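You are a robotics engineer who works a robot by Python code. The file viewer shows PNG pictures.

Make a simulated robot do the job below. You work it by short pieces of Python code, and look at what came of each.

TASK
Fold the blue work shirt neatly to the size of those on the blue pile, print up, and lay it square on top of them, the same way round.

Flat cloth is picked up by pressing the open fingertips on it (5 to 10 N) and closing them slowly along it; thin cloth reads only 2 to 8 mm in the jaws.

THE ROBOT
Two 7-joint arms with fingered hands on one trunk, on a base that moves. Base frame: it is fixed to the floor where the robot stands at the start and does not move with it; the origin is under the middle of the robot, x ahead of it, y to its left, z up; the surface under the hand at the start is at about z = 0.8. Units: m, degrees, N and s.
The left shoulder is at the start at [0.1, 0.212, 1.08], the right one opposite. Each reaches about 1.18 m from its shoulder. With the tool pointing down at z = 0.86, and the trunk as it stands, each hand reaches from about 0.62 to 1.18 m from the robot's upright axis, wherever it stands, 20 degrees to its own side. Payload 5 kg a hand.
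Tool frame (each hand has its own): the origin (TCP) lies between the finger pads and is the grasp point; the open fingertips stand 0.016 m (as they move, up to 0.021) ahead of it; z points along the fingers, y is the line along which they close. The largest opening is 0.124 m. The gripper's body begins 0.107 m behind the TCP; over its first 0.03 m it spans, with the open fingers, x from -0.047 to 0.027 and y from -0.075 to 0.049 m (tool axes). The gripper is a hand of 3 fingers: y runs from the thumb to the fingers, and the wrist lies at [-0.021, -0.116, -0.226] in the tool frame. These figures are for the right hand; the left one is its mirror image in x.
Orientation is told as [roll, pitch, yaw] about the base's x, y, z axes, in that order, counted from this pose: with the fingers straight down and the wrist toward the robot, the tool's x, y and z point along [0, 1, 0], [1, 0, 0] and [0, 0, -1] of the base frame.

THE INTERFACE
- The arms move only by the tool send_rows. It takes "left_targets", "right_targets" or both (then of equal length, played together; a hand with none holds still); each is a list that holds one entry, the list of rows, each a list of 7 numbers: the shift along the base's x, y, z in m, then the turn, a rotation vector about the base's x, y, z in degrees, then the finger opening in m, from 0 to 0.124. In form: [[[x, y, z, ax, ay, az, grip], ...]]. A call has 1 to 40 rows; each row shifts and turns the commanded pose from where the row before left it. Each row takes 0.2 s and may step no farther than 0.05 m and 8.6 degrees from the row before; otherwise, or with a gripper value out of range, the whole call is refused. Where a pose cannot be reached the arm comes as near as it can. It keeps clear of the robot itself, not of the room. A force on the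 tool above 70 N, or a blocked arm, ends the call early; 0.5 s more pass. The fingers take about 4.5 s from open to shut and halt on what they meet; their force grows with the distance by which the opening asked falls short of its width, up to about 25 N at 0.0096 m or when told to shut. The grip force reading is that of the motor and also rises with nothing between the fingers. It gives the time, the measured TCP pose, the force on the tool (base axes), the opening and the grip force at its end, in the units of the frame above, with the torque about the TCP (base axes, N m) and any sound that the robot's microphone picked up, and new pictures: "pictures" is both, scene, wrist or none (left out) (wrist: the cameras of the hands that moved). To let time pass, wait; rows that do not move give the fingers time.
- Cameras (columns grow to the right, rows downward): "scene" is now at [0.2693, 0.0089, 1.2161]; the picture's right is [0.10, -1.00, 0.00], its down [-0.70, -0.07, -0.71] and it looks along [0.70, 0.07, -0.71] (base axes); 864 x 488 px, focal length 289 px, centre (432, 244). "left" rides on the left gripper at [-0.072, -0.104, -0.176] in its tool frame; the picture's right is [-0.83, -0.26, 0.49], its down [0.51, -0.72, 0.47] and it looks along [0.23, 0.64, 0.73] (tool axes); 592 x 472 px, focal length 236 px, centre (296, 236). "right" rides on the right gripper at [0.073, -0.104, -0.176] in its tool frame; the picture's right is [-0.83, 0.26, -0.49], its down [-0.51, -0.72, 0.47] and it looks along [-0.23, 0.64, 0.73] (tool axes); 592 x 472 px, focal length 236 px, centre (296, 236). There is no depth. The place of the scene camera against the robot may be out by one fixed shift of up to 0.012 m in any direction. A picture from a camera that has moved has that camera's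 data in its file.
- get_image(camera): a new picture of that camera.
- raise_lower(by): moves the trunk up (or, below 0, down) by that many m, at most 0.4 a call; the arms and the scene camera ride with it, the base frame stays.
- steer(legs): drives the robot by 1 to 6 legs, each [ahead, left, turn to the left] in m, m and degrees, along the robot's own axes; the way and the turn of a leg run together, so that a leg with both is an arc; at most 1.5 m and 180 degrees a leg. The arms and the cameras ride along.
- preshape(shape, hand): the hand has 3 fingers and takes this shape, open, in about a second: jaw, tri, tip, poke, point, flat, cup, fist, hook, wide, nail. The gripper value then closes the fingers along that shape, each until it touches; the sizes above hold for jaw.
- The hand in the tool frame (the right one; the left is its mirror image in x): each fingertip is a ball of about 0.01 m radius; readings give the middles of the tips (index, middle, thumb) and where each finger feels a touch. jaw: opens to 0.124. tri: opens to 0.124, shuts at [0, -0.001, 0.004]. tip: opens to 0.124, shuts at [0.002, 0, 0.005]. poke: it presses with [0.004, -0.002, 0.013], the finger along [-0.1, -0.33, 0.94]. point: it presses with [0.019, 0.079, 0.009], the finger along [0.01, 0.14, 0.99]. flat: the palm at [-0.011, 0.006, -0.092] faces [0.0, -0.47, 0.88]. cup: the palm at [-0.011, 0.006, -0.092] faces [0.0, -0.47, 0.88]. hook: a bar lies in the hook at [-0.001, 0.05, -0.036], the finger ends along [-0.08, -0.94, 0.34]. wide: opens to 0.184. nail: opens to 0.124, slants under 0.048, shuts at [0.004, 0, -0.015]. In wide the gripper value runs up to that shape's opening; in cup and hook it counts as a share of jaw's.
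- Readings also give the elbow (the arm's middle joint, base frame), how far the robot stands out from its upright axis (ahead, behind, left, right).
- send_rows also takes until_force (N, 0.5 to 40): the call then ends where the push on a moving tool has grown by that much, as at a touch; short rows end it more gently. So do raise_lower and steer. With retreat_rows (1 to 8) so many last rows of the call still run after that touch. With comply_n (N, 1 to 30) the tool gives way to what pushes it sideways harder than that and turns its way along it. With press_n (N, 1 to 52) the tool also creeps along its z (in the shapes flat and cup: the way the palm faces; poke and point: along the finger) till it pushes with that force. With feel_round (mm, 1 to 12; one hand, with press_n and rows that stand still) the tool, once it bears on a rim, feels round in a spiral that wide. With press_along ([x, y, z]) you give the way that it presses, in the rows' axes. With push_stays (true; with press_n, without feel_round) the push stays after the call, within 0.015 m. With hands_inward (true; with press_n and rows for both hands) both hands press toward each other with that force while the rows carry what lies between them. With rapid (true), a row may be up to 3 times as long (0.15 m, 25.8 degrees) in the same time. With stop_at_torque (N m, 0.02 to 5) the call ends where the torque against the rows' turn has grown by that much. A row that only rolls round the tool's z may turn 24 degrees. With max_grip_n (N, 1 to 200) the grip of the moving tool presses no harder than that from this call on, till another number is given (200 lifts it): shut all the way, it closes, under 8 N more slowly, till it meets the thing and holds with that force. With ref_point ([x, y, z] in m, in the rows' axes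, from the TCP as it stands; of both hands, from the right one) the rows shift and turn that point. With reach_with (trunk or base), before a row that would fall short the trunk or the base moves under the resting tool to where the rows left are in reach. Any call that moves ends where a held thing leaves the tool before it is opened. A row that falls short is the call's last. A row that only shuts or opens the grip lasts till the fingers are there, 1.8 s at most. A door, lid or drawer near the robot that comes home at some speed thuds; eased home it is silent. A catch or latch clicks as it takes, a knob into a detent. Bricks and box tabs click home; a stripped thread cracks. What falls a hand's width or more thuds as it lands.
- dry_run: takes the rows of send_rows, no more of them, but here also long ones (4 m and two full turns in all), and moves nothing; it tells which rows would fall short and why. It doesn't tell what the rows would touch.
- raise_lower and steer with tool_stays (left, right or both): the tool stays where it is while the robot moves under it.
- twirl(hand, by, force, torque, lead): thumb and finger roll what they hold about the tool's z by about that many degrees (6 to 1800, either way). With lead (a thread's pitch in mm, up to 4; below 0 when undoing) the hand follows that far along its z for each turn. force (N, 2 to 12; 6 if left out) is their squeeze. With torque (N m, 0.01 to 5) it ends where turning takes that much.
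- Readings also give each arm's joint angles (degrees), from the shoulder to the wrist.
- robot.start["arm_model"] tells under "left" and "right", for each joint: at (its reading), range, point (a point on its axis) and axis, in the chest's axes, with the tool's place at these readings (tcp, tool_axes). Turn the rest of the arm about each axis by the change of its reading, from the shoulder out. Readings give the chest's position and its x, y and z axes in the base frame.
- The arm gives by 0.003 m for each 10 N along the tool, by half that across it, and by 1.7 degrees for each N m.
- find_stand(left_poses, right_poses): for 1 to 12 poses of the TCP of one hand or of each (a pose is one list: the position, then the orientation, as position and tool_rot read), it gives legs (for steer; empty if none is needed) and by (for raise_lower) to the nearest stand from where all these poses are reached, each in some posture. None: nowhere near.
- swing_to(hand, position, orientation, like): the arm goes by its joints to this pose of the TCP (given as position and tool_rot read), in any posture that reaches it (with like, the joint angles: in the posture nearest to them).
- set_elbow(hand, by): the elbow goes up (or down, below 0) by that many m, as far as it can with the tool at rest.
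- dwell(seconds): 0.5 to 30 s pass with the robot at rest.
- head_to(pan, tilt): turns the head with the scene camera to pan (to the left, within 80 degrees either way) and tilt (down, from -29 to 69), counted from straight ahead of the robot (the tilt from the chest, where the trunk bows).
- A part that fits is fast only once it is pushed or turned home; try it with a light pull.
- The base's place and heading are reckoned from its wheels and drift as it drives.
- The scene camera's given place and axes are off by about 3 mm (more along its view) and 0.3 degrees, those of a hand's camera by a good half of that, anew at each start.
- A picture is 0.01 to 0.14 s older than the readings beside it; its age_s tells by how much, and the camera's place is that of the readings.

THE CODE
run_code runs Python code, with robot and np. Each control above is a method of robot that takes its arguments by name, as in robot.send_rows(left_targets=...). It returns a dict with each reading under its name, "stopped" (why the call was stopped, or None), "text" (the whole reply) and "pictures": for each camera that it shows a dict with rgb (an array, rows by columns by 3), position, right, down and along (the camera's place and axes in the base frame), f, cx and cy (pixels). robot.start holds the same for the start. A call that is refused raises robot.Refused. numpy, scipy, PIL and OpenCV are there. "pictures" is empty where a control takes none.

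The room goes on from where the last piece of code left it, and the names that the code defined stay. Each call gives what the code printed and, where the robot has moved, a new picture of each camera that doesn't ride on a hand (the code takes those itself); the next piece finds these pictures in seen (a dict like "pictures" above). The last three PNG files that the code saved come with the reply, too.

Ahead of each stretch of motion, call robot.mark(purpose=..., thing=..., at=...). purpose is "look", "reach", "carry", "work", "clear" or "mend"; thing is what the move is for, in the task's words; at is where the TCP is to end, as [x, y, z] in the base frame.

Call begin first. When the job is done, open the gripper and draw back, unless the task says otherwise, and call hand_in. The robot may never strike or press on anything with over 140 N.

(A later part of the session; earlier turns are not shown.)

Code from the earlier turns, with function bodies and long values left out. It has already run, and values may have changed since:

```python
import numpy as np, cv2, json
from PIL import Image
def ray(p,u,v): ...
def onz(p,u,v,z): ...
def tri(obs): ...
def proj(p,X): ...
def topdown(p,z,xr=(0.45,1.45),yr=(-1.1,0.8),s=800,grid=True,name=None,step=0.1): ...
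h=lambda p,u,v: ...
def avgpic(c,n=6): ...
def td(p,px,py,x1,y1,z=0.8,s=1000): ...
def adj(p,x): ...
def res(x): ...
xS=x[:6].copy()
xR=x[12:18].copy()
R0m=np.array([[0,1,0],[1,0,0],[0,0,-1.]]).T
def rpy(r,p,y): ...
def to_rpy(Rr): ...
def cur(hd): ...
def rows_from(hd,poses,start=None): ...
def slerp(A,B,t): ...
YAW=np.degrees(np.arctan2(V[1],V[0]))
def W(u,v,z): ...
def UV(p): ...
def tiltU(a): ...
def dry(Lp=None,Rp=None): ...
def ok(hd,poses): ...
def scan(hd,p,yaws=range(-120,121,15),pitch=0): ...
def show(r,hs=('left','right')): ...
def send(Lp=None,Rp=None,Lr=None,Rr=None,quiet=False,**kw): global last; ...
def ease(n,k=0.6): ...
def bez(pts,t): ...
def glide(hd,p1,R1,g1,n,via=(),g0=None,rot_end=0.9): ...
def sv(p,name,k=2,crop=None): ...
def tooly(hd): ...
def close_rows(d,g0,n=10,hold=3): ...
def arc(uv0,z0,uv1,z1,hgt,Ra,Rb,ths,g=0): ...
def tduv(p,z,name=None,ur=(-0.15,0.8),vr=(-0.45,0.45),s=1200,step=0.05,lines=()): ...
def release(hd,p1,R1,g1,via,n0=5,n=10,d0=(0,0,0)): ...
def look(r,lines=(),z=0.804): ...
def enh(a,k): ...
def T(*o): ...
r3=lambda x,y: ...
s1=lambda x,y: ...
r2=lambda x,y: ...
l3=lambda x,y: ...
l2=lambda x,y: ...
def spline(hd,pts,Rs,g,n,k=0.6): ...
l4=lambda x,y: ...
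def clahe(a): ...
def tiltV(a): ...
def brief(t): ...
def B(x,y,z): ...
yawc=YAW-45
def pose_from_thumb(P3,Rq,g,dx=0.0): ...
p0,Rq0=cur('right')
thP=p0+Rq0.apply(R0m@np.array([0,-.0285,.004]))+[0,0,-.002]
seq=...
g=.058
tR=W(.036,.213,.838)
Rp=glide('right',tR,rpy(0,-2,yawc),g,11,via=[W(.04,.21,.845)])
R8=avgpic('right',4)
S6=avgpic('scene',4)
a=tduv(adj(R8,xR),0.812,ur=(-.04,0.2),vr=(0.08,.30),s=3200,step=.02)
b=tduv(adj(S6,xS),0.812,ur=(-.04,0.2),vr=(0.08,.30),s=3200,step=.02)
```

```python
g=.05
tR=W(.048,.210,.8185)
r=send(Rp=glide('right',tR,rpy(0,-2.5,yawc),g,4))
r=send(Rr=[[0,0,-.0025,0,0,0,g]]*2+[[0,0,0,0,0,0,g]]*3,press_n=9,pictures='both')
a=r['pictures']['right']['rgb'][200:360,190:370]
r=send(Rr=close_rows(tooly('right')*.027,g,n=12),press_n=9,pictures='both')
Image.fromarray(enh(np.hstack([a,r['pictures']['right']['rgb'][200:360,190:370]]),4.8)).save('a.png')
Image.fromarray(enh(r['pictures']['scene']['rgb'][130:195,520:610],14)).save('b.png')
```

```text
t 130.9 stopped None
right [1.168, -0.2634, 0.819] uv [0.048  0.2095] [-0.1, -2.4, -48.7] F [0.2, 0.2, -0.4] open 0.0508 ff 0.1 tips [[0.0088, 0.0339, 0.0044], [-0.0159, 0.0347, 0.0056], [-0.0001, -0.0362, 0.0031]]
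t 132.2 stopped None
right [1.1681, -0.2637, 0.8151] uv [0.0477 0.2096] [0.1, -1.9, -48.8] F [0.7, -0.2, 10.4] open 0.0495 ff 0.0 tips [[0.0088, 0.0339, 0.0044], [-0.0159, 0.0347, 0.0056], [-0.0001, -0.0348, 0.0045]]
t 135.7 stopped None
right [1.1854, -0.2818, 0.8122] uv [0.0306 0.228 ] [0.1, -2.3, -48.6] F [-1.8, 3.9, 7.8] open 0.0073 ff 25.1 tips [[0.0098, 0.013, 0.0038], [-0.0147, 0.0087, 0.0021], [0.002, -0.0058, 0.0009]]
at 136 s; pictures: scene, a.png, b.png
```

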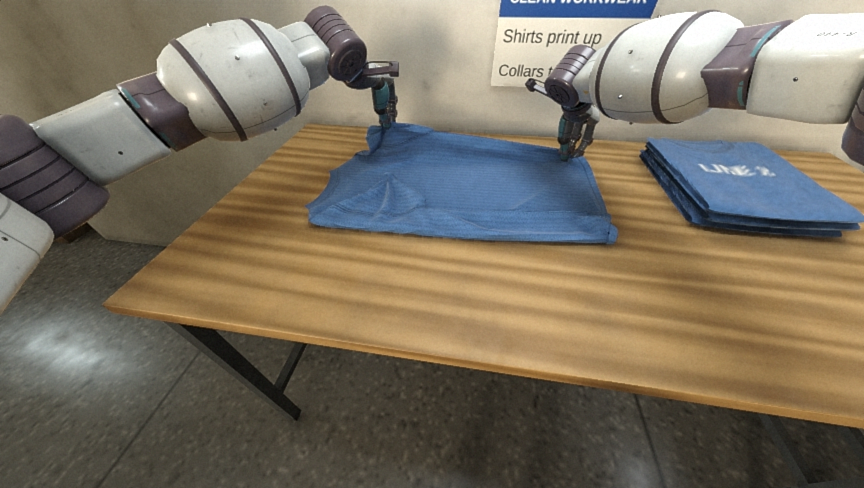

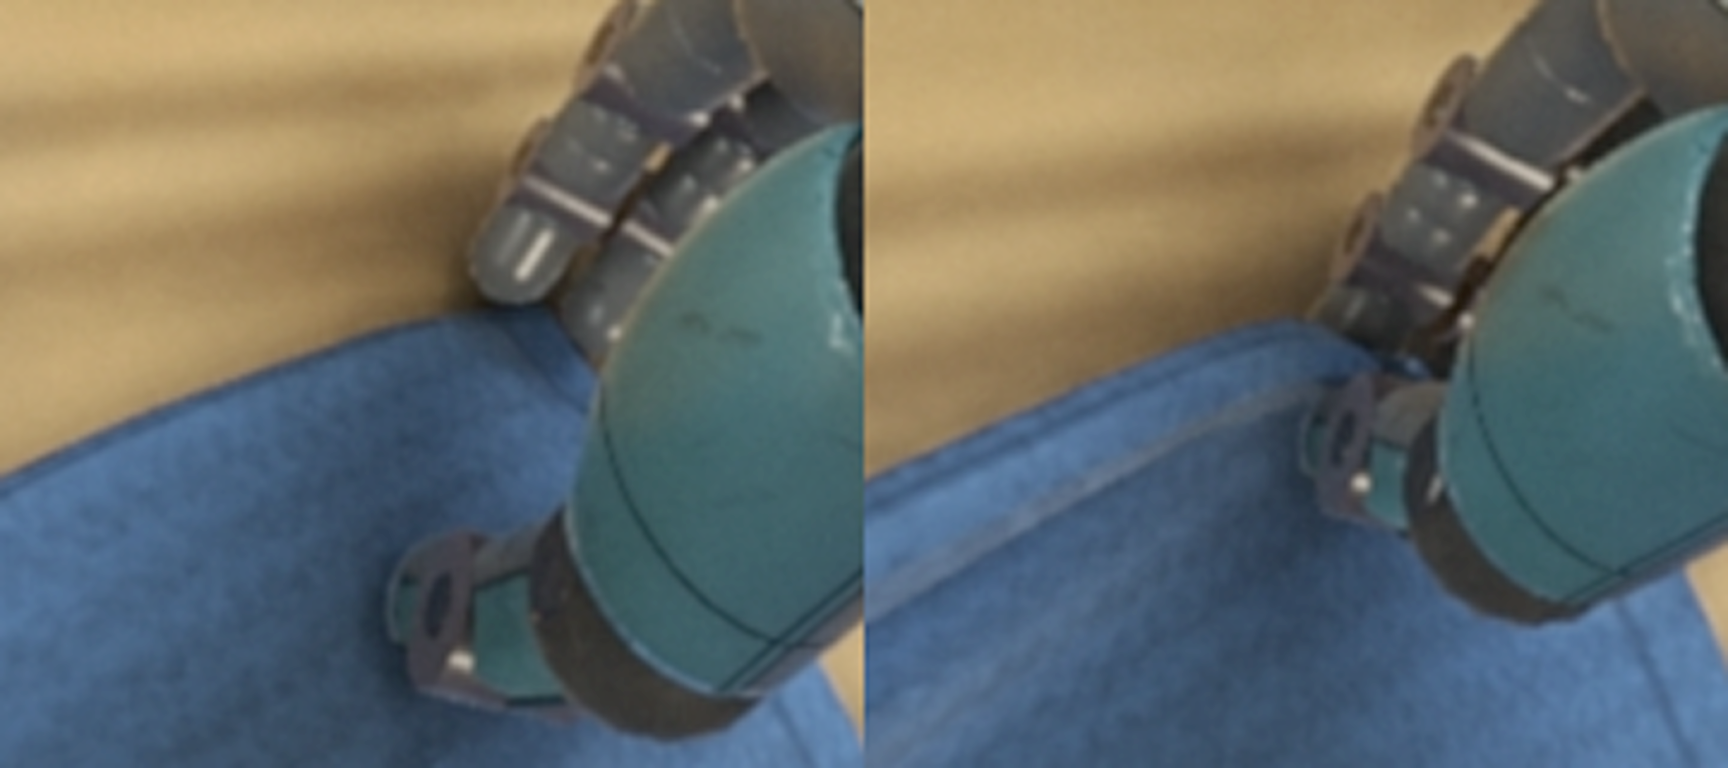

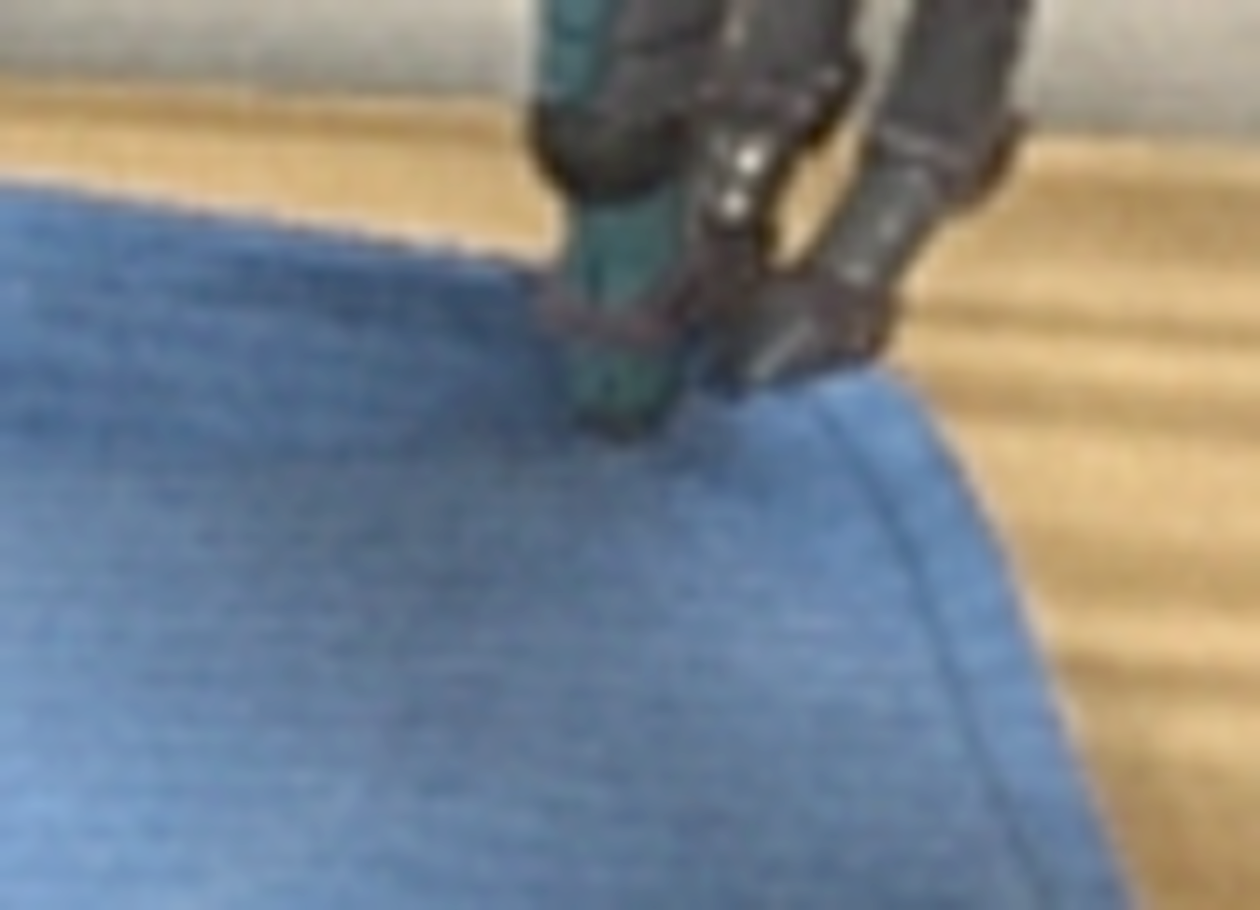

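```python
p=avgpic('scene',3)
print(p.keys())
print(cur('left'),cur('right'))
```

```text
dict_keys(['position', 'right', 'down', 'along', 'f', 'cx', 'cy', 'age_s', 'rgb'])
(array([1.1481, 0.2117, 0.9065]), Rotation.from_matrix(array([[ 0.9748,  0.0554, -0.2162],
                            [-0.0545,  0.9985,  0.0103],
                            [ 0.2164,  0.0017,  0.9763]]))) (array([ 1.1854, -0.2818,  0.8122]), Rotation.from_matrix(array([[ 0.6608,  0.7501, -0.0278],
                            [-0.7495,  0.6614,  0.0289],
                            [ 0.0401,  0.0017,  0.9992]])))
at 136 s; pictures: none, as the robot has not moved
```

```python
p=adj(avgpic('scene',6),xS)
sv(p,'s.png',2)
tduv(p,0.806,'t.png',ur=(-0.15,0.85),vr=(-0.42,0.42),s=1200)
a=avgpic('left',3); b=avgpic('right',3)
Image.fromarray(np.hstack([a['rgb'],b['rgb']])).resize((1776,708),Image.BICUBIC).save('w.png')
```

```text
at 136 s; pictures: s.png, t.png, w.png
```

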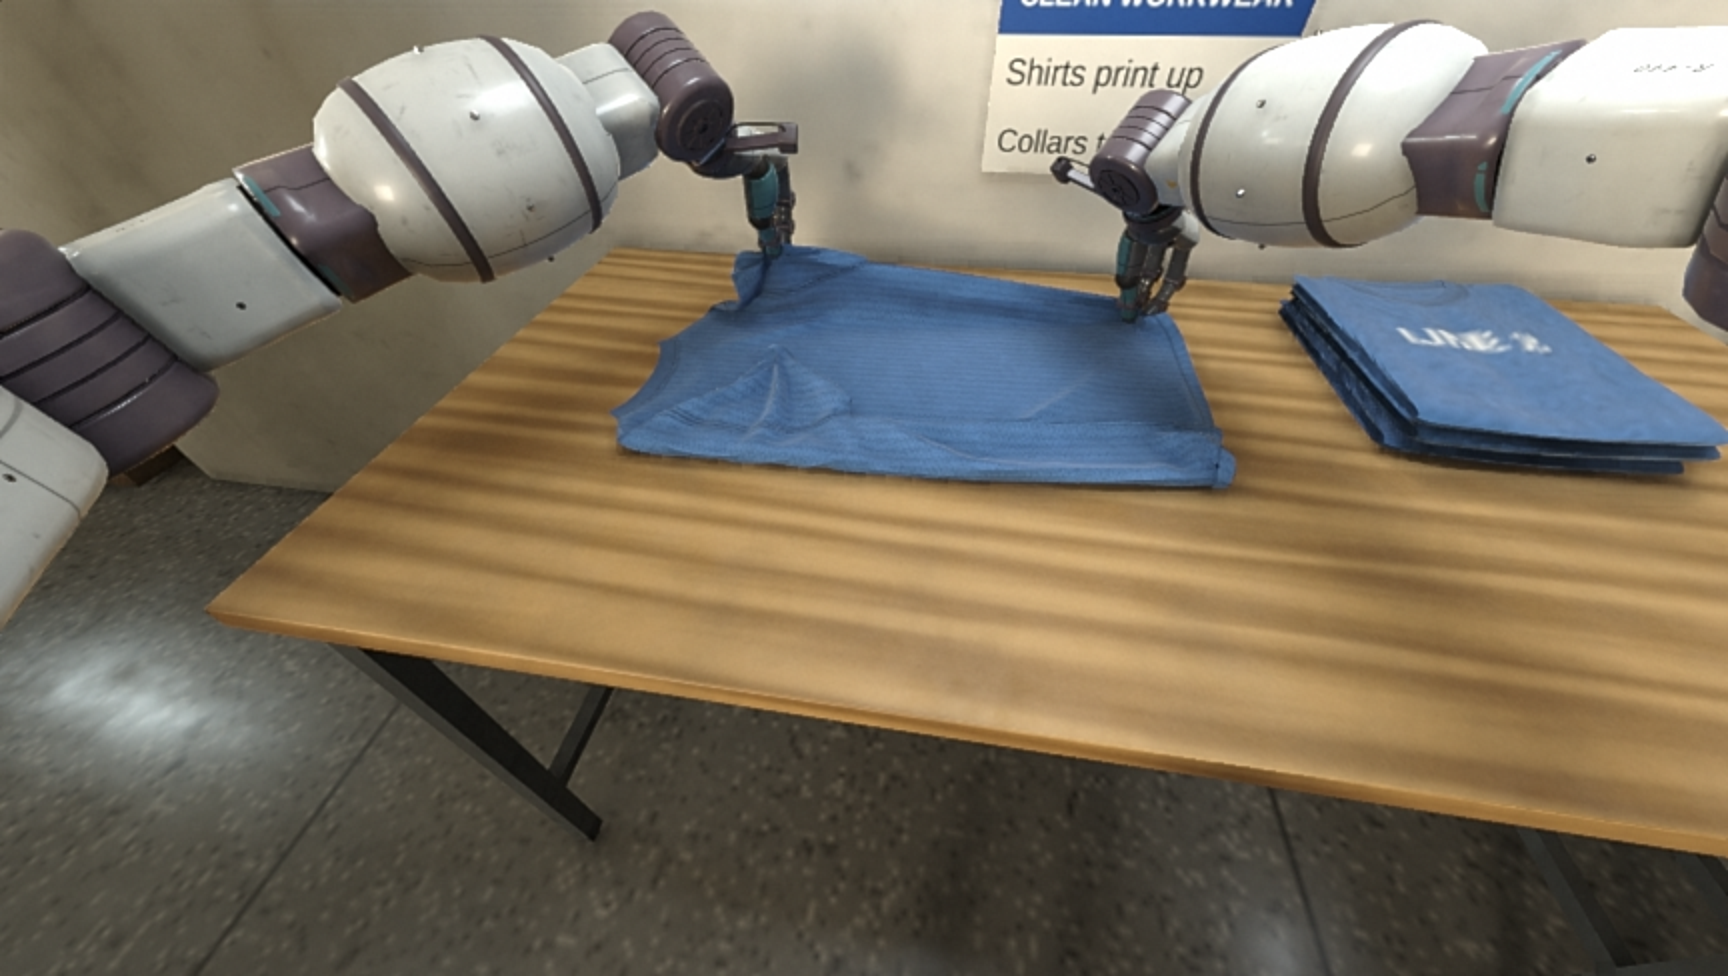

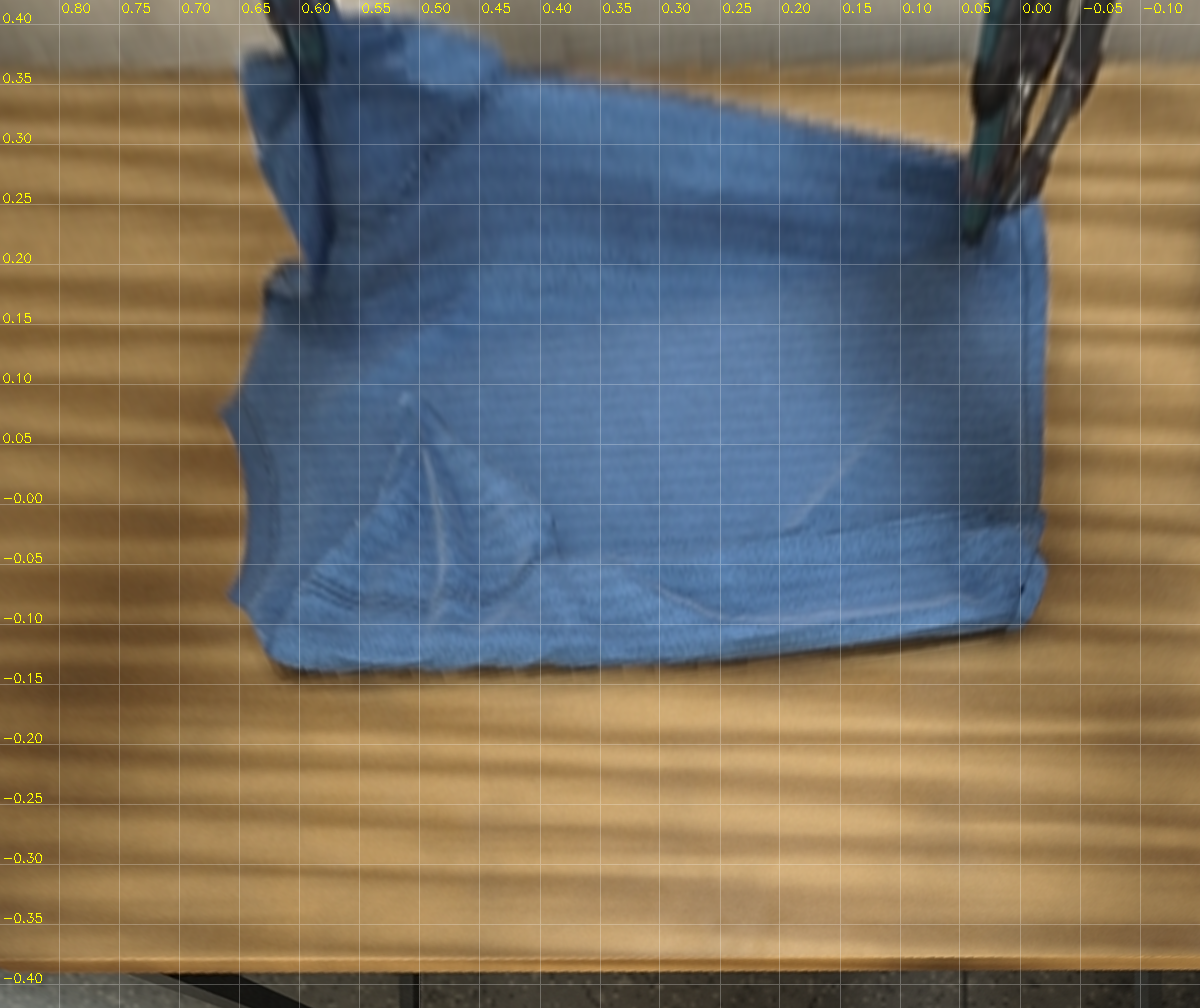

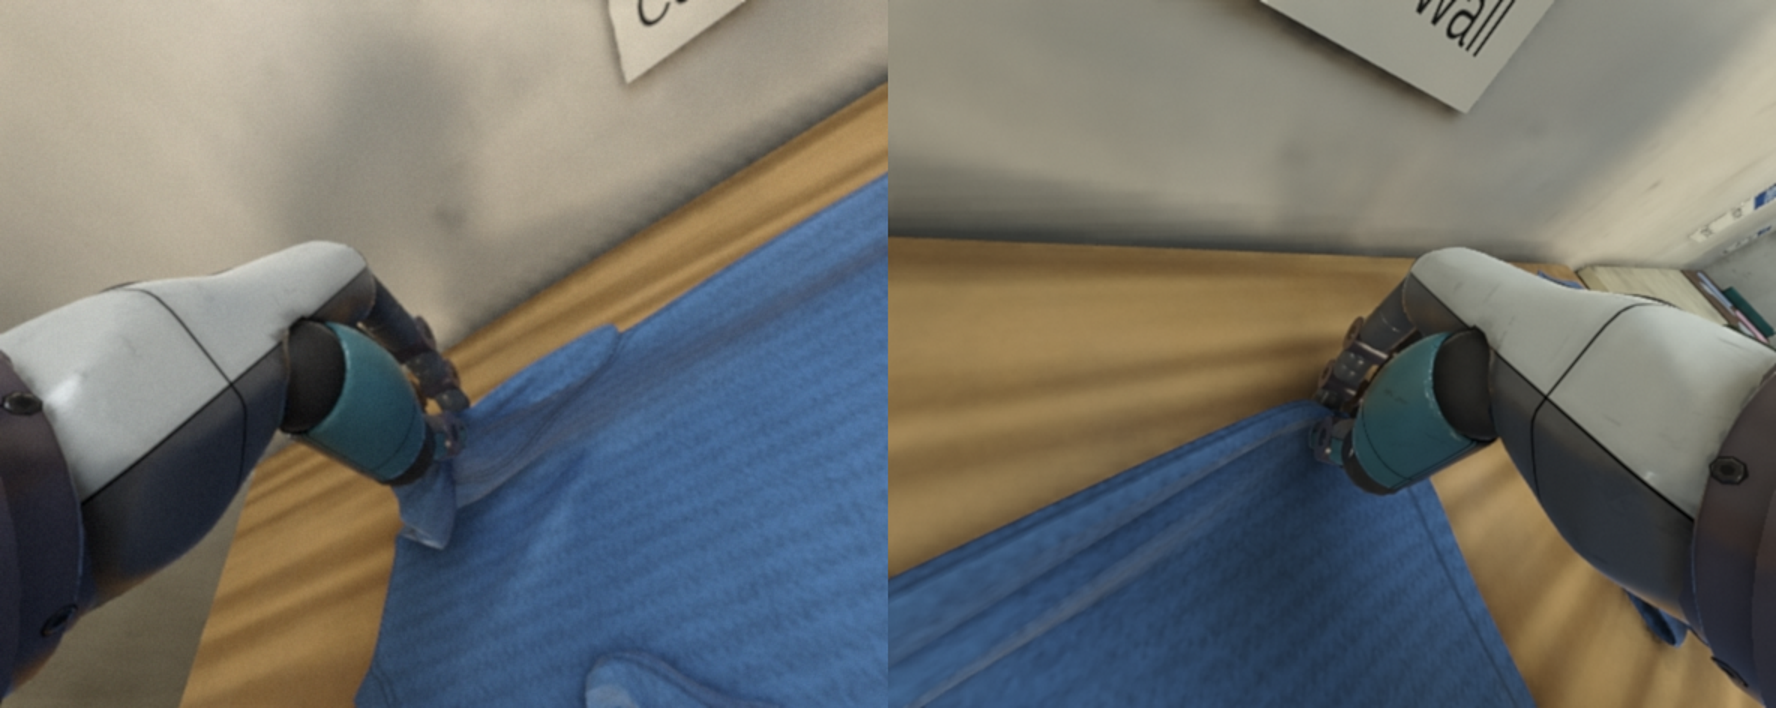

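```python
pL,RL=cur('left'); pR,RR=cur('right')
RLe=tiltU(-30)*rpy(0,0,YAW); RRe=tiltU(-25)*rpy(0,0,25)
Lp=spline('left',[W(0.521,0.14,0.912),W(0.52,0.10,0.905),W(0.52,0.07,0.885)],[slerp(RL,RLe,.25),slerp(RL,RLe,.55),slerp(RL,RLe,.8)],0,14)
Rp=spline('right',[W(0.031,0.215,0.845),W(0.031,0.18,0.866),W(0.031,0.145,0.858)],[slerp(RR,RRe,.2),slerp(RR,RRe,.55),slerp(RR,RRe,.85)],0,14)
print(dry(Lp,Rp))
```

```text
every row is in reach
left fingertips at the last pose, as now bent (base frame): [[1.069, 0.205, 0.884], [1.065, 0.23, 0.884], [1.052, 0.214, 0.879]]
right fingertips at the last pose, as now bent (base frame): [[1.114, -0.267, 0.851], [1.114, -0.292, 0.855], [1.098, -0.279, 0.849]]
at 136 s; pictures: scene
```

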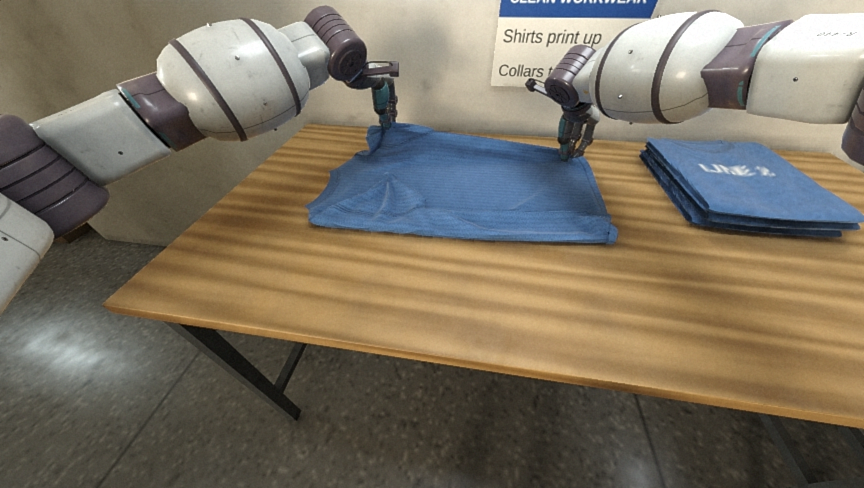

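```python
robot.mark(purpose="work",thing="blue work shirt (far side fold)",at=[float(x) for x in Rp[-1][0]])
r=send(Lp,Rp)
def look3(z=0.812,ur=(-0.15,0.85),vr=(-0.42,0.42)):
    global p,a,b
    p=adj(avgpic('scene',6),xS)
    sv(p,'s.png',2)
    tduv(p,z,'t.png',ur=ur,vr=vr,s=1200)
    a=avgpic('left',3); b=avgpic('right',3)
    Image.fromarray(np.hstack([a['rgb'],b['rgb']])).resize((1776,708),Image.BICUBIC).save('w.png')
look3()
```

```text
t 139.1 stopped None
left [1.0573, 0.216, 0.8844] uv [0.5201 0.071 ] [0.3, -26.3, -3.4] F [-1.8, -1.4, -0.5] open 0.0013 ff 24.9 tips [[-0.0099, 0.0113, 0.0055], [0.0151, 0.0051, 0.0034], [-0.002, -0.006, 0.0024]]
right [1.103, -0.2792, 0.8523] uv [0.0284 0.1456] [-9.1, -20.4, 15.6] F [0.5, 1.0, 0.2] open 0.0056 ff 25.2 tips [[0.0087, 0.013, 0.0043], [-0.0153, 0.007, 0.0021], [0.002, -0.0058, 0.0009]]
at 140 s; pictures: scene, s.png, t.png, w.png
```

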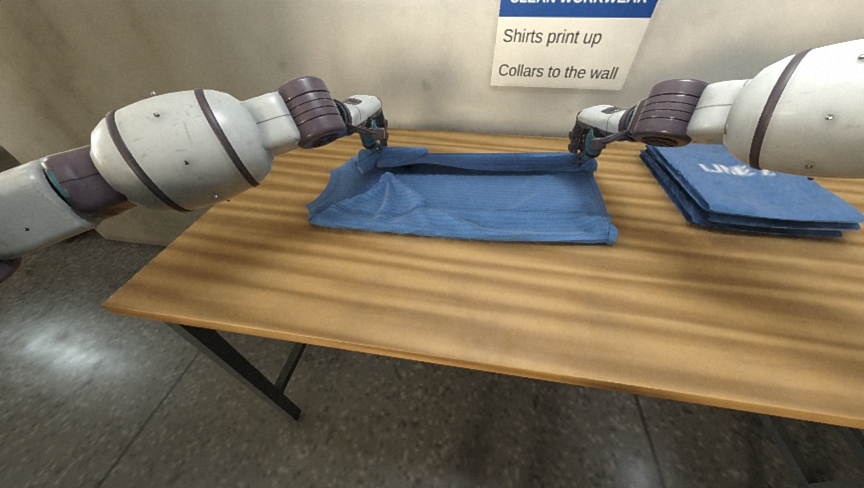

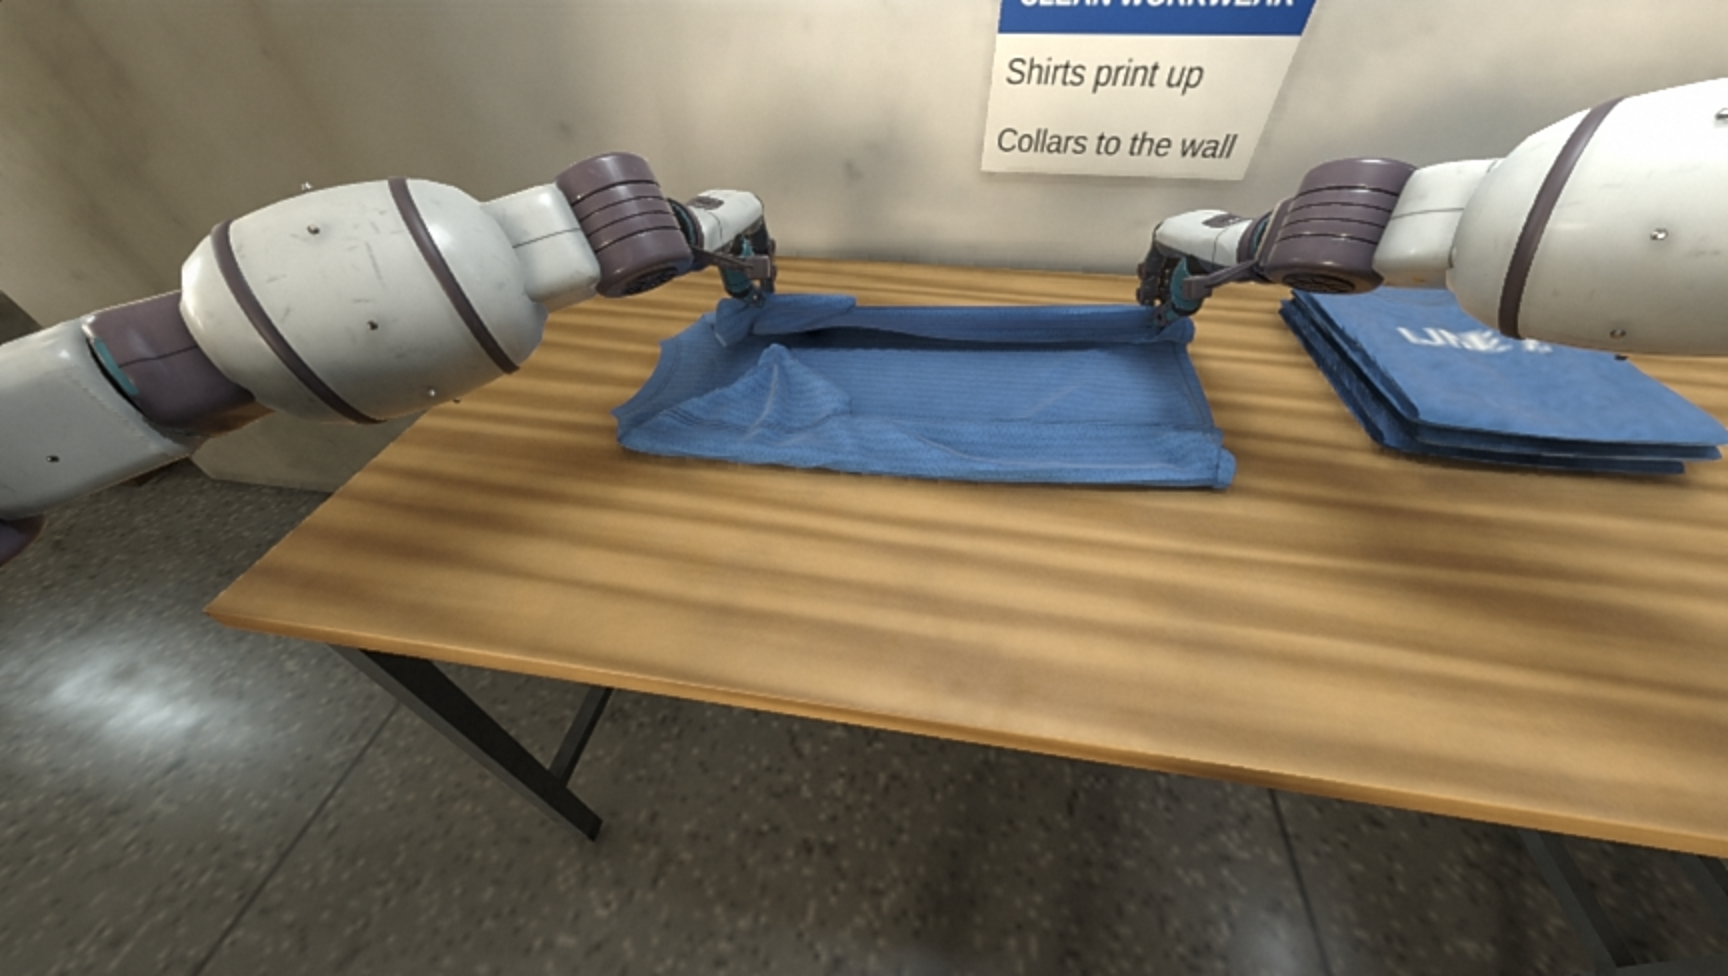

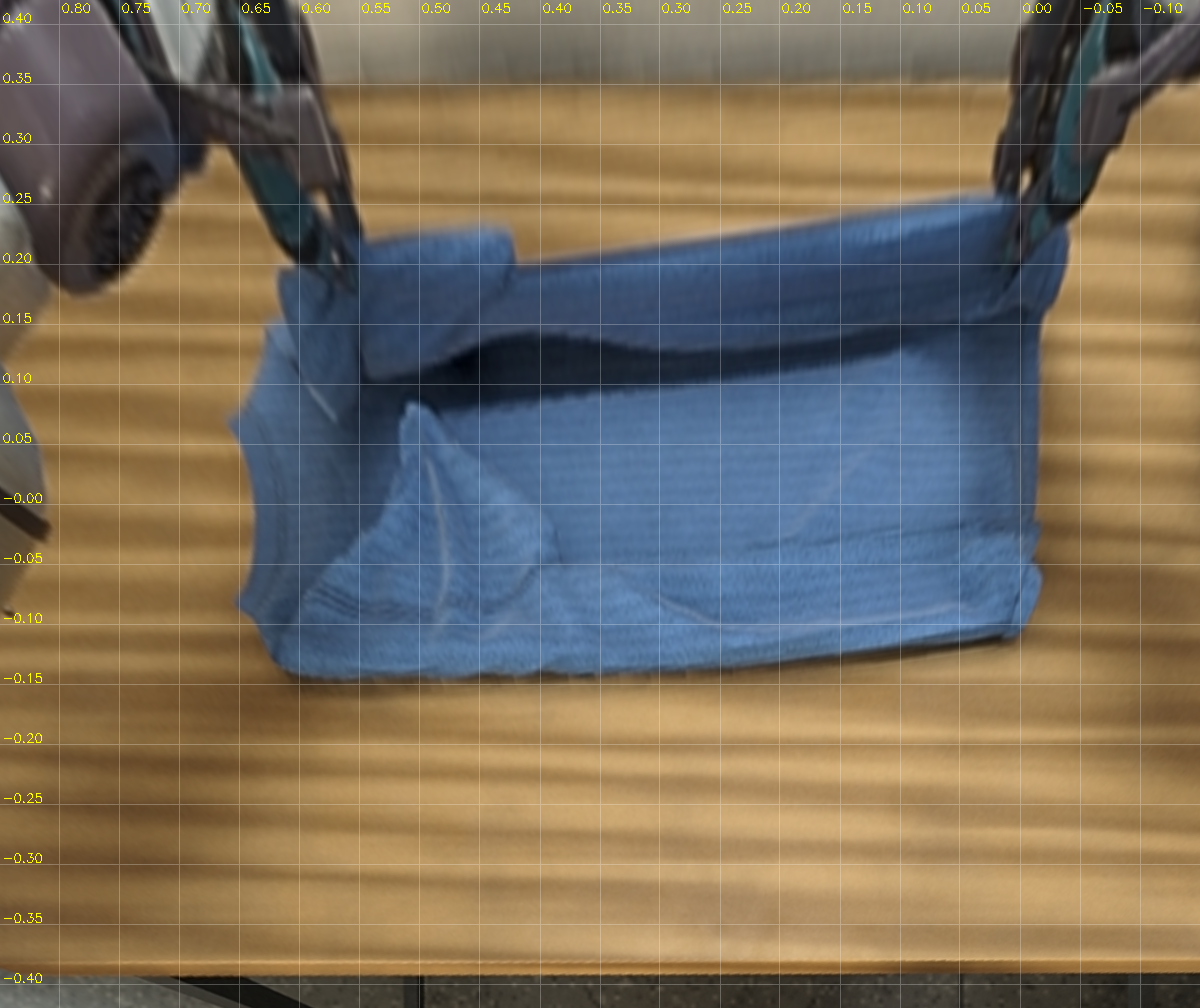

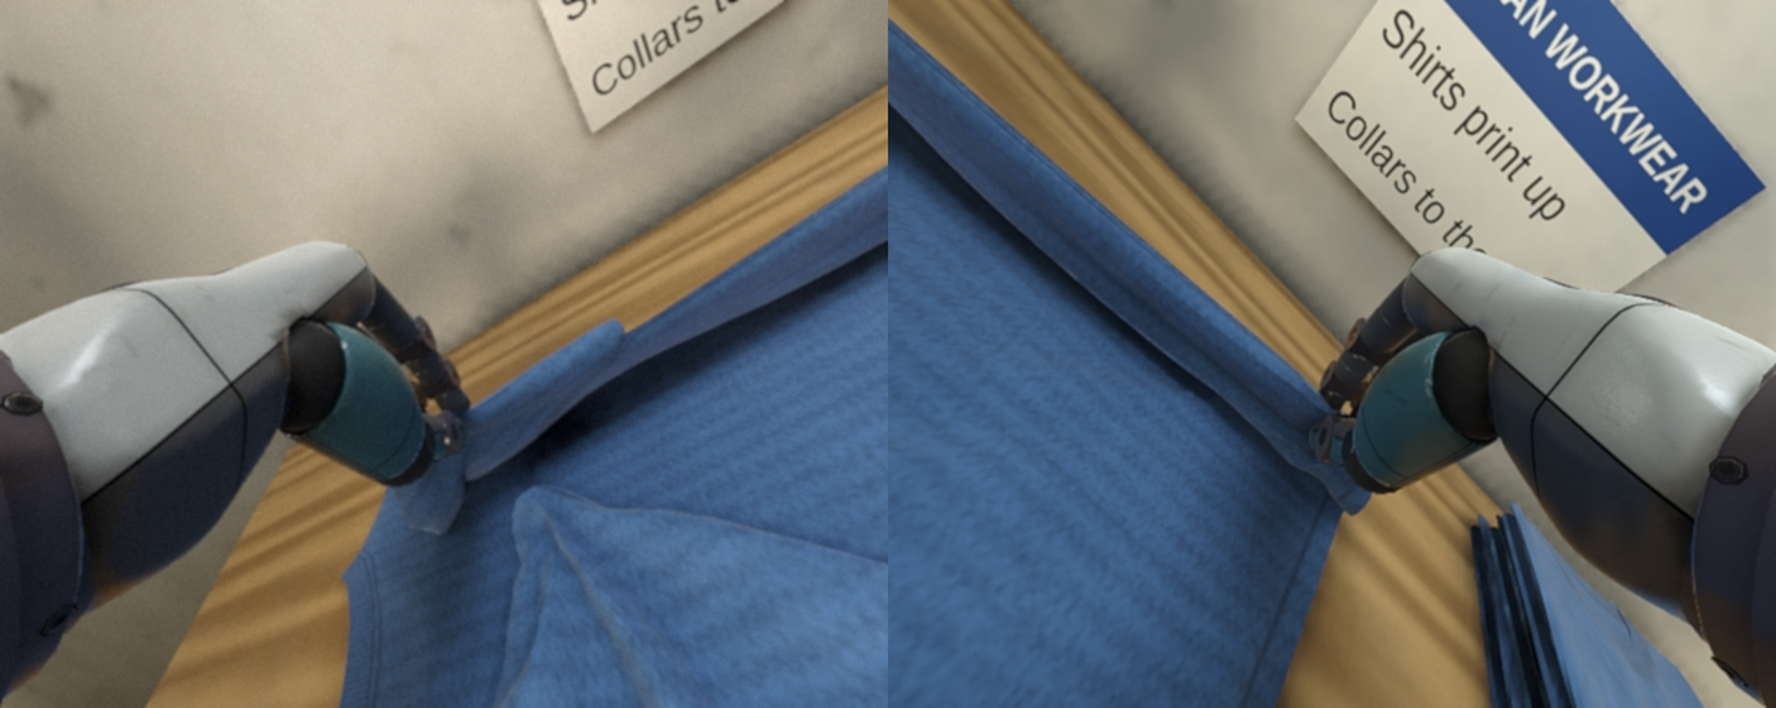

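```python
pL,RL=cur('left'); pR,RR=cur('right')
Lp=spline('left',[W(0.52,0.052,0.87),W(0.52,0.038,0.852)],[slerp(RL,RLe,.5),RLe],0,6)
Rp=spline('right',[W(0.03,0.128,0.847),W(0.03,0.115,0.836)],[slerp(RR,RRe,.5),RRe],0,6)
robot.mark(purpose="work",thing="blue work shirt (far side fold)",at=[float(x) for x in Rp[-1][0]])
r=send(Lp,Rp)
look3()
```

```text
t 141.2 stopped None
left [1.0241, 0.2181, 0.8519] uv [0.5203 0.0377] [0.1, -29.9, -3.4] F [-2.0, -1.6, -0.4] open 0.0013 ff 24.6 tips [[-0.0099, 0.0113, 0.0055], [0.0153, 0.0051, 0.0031], [-0.002, -0.006, 0.0024]]
right [1.0732, -0.2759, 0.8364] uv [0.03   0.1156] [-12.6, -21.8, 27.2] F [0.4, 1.5, 0.3] open 0.0056 ff 25.0 tips [[0.0087, 0.013, 0.0043], [-0.0153, 0.007, 0.0021], [0.002, -0.0058, 0.0009]]
at 142 s; pictures: scene, s.png, t.png, w.png
```

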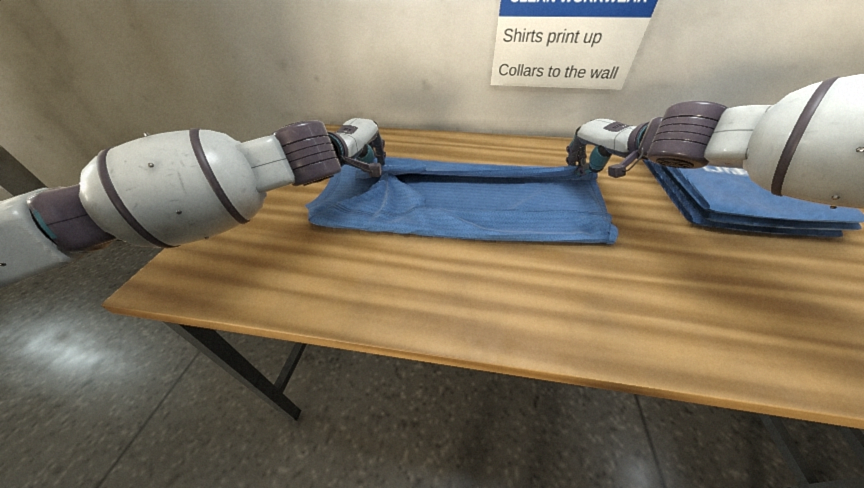

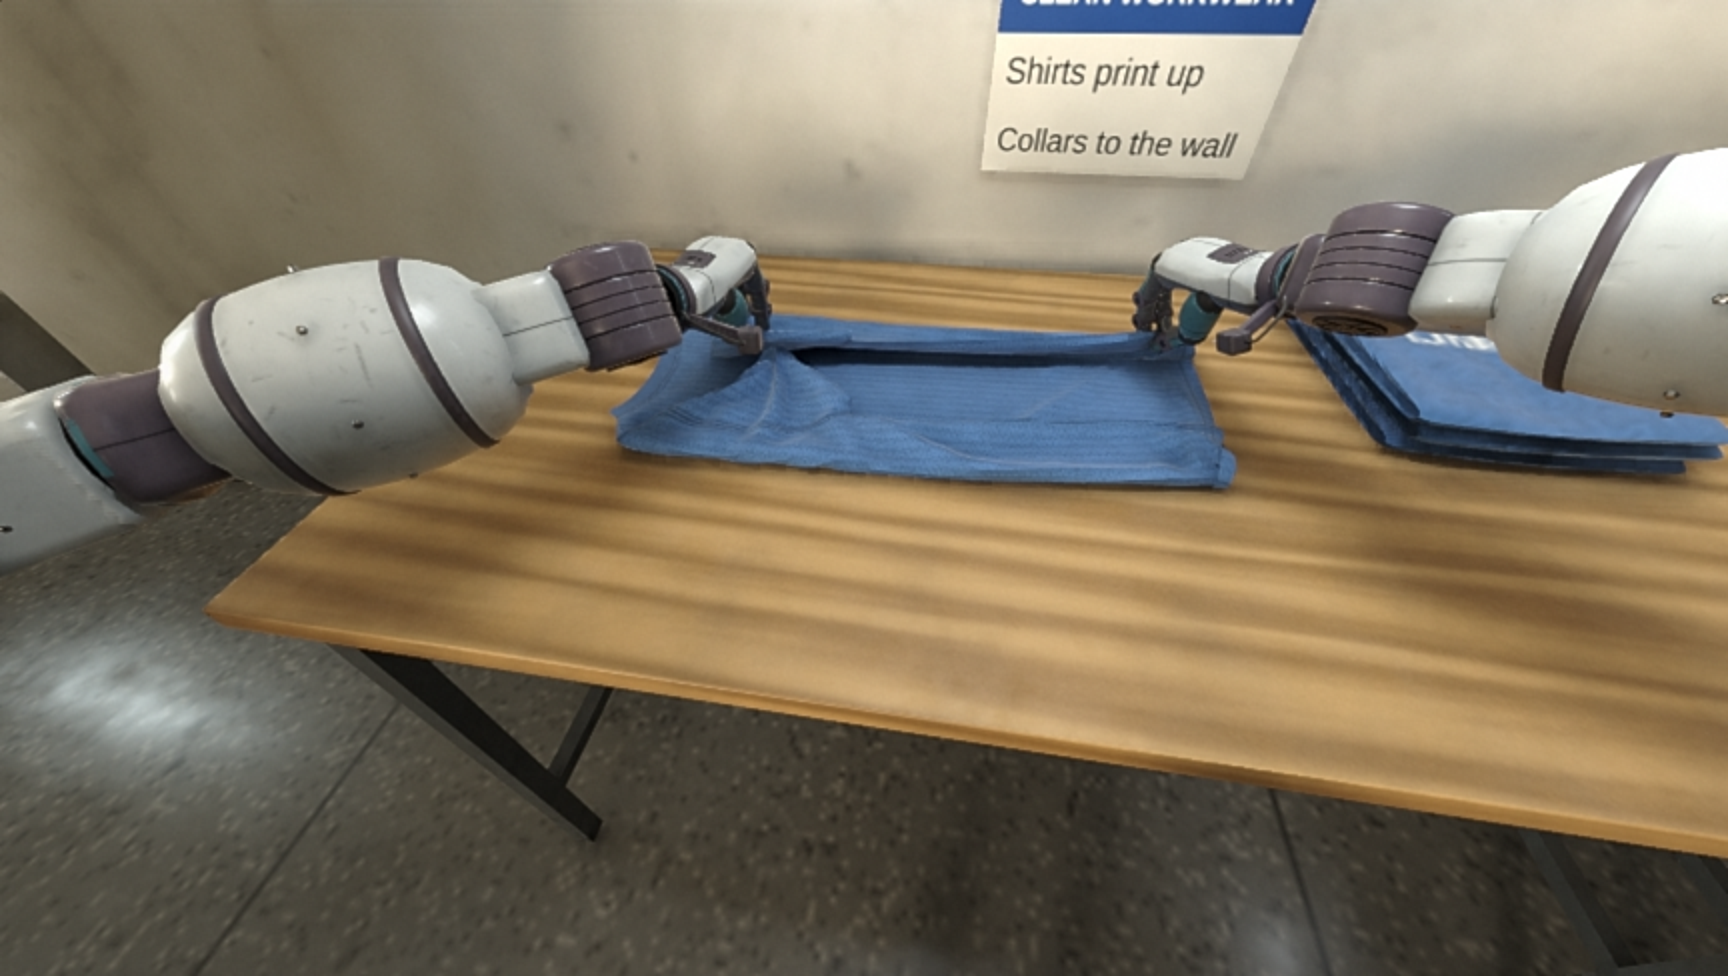

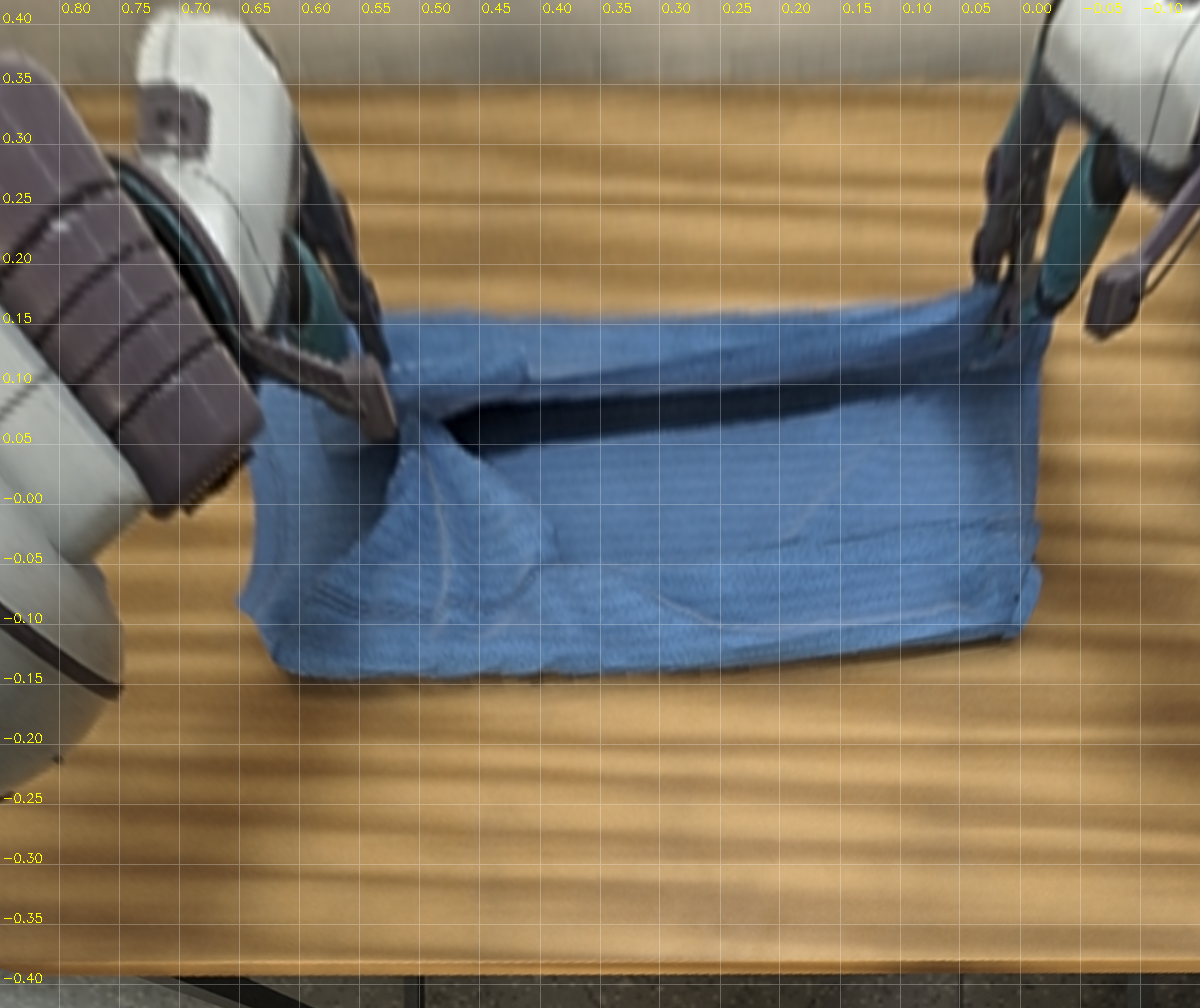

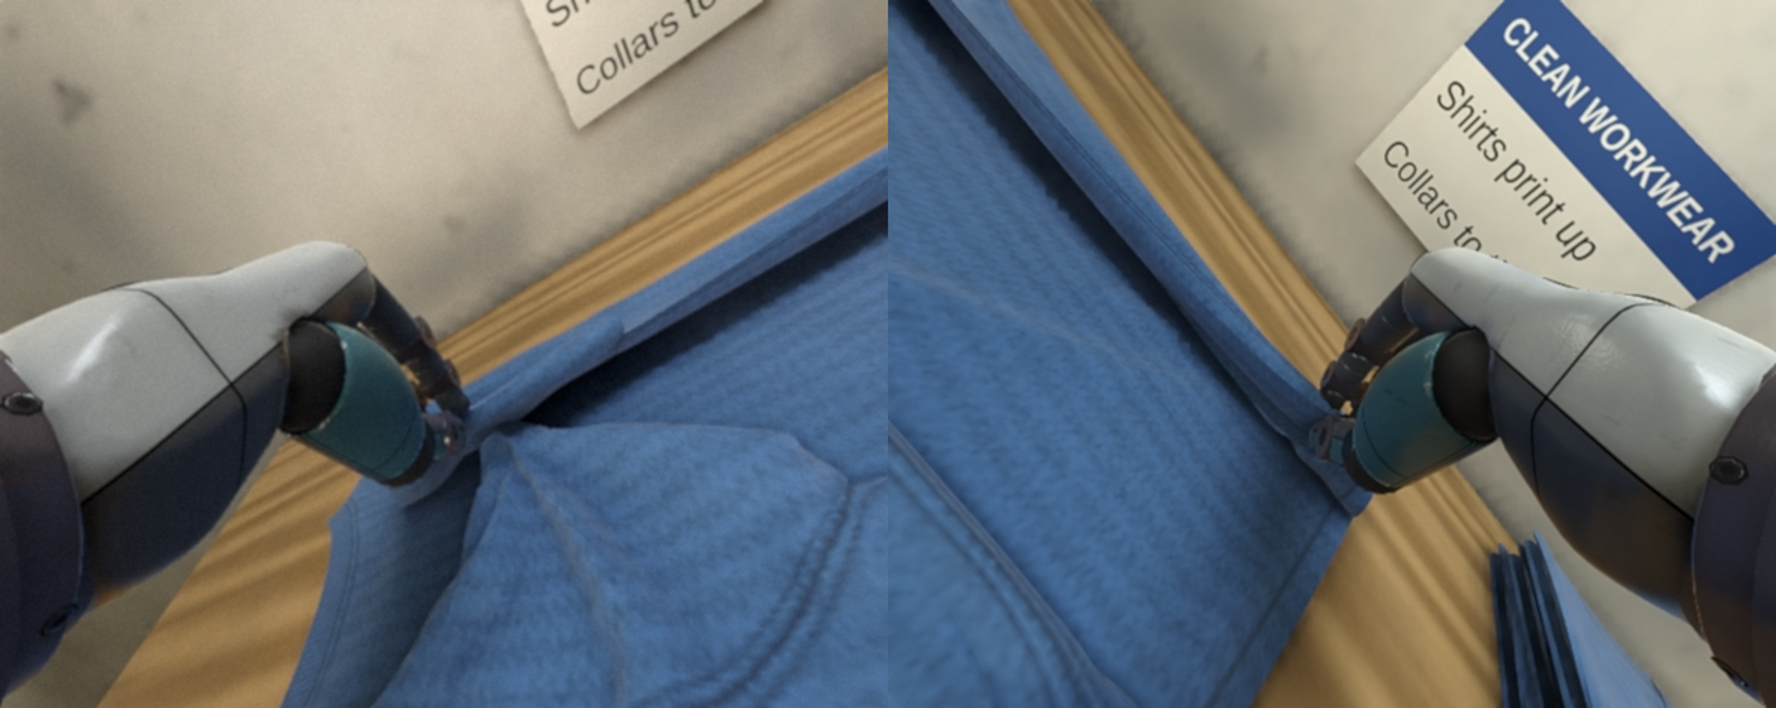

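```python
pL,RL=cur('left'); pR,RR=cur('right')
qL=W(0.52,0.036,0.840); qR=W(0.03,0.116,0.826)
def lower_release(hd,q,p1,R1,g1,via,n0=5,n=11):
    p0,Ra=cur(hd)
    out=[(p0+(q-p0)*t,Ra,0) for t in (0.55,1.0)]
    out+=[(q+np.array([0,0,0.0012*(i+1)]),Ra,min(g1,.012+.006*(i+1))) for i in range(n0)]
    q2=out[-1][0]
    out+=[(bez([q2,*via,p1],t),slerp(Ra,R1,max(0,(t-.15)/.85)),g1) for t in ease(n)]
    return out
Lp=lower_release('left',qL,W(0.54,0.01,0.935),rpy(0,0,-40),0.075,[qL+[0,0,0.08]])
Rp=lower_release('right',qR,W(0.06,0.07,0.935),rpy(0,-3,-25),0.075,[qR+[0,0,0.09]])
print(dry(Lp,Rp))
robot.mark(purpose="clear",thing="blue work shirt (far flap)",at=[float(x) for x in Rp[-1][0]])
r=send(Lp,Rp)
look3()
```

```text
every row is in reach
left fingertips at the last pose, as now bent (base frame): [[1.0, 0.224, 0.93], [1.012, 0.247, 0.932], [0.992, 0.241, 0.933]]
right fingertips at the last pose, as now bent (base frame): [[1.045, -0.242, 0.931], [1.029, -0.26, 0.933], [1.025, -0.239, 0.933]]
t 145.7 stopped None
left [0.9978, 0.2384, 0.9352] uv [0.539  0.0103] [-0.3, -0.5, -39.9] F [0.1, 0.1, -0.4] open 0.0756 ff 0.1 tips [[-0.0093, 0.0465, 0.0052], [0.0159, 0.0473, 0.0054], [-0.0001, -0.0489, 0.0036]]
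right [1.0293, -0.2432, 0.9342] uv [0.0601 0.0699] [0.1, -3.1, -24.9] F [0.1, 0.1, -0.4] open 0.0726 ff 0.0 tips [[0.0074, 0.0468, 0.0045], [-0.0159, 0.0476, 0.0051], [0.0003, -0.0483, 0.0035]]
at 146 s; pictures: scene, s.png, t.png, w.png
```

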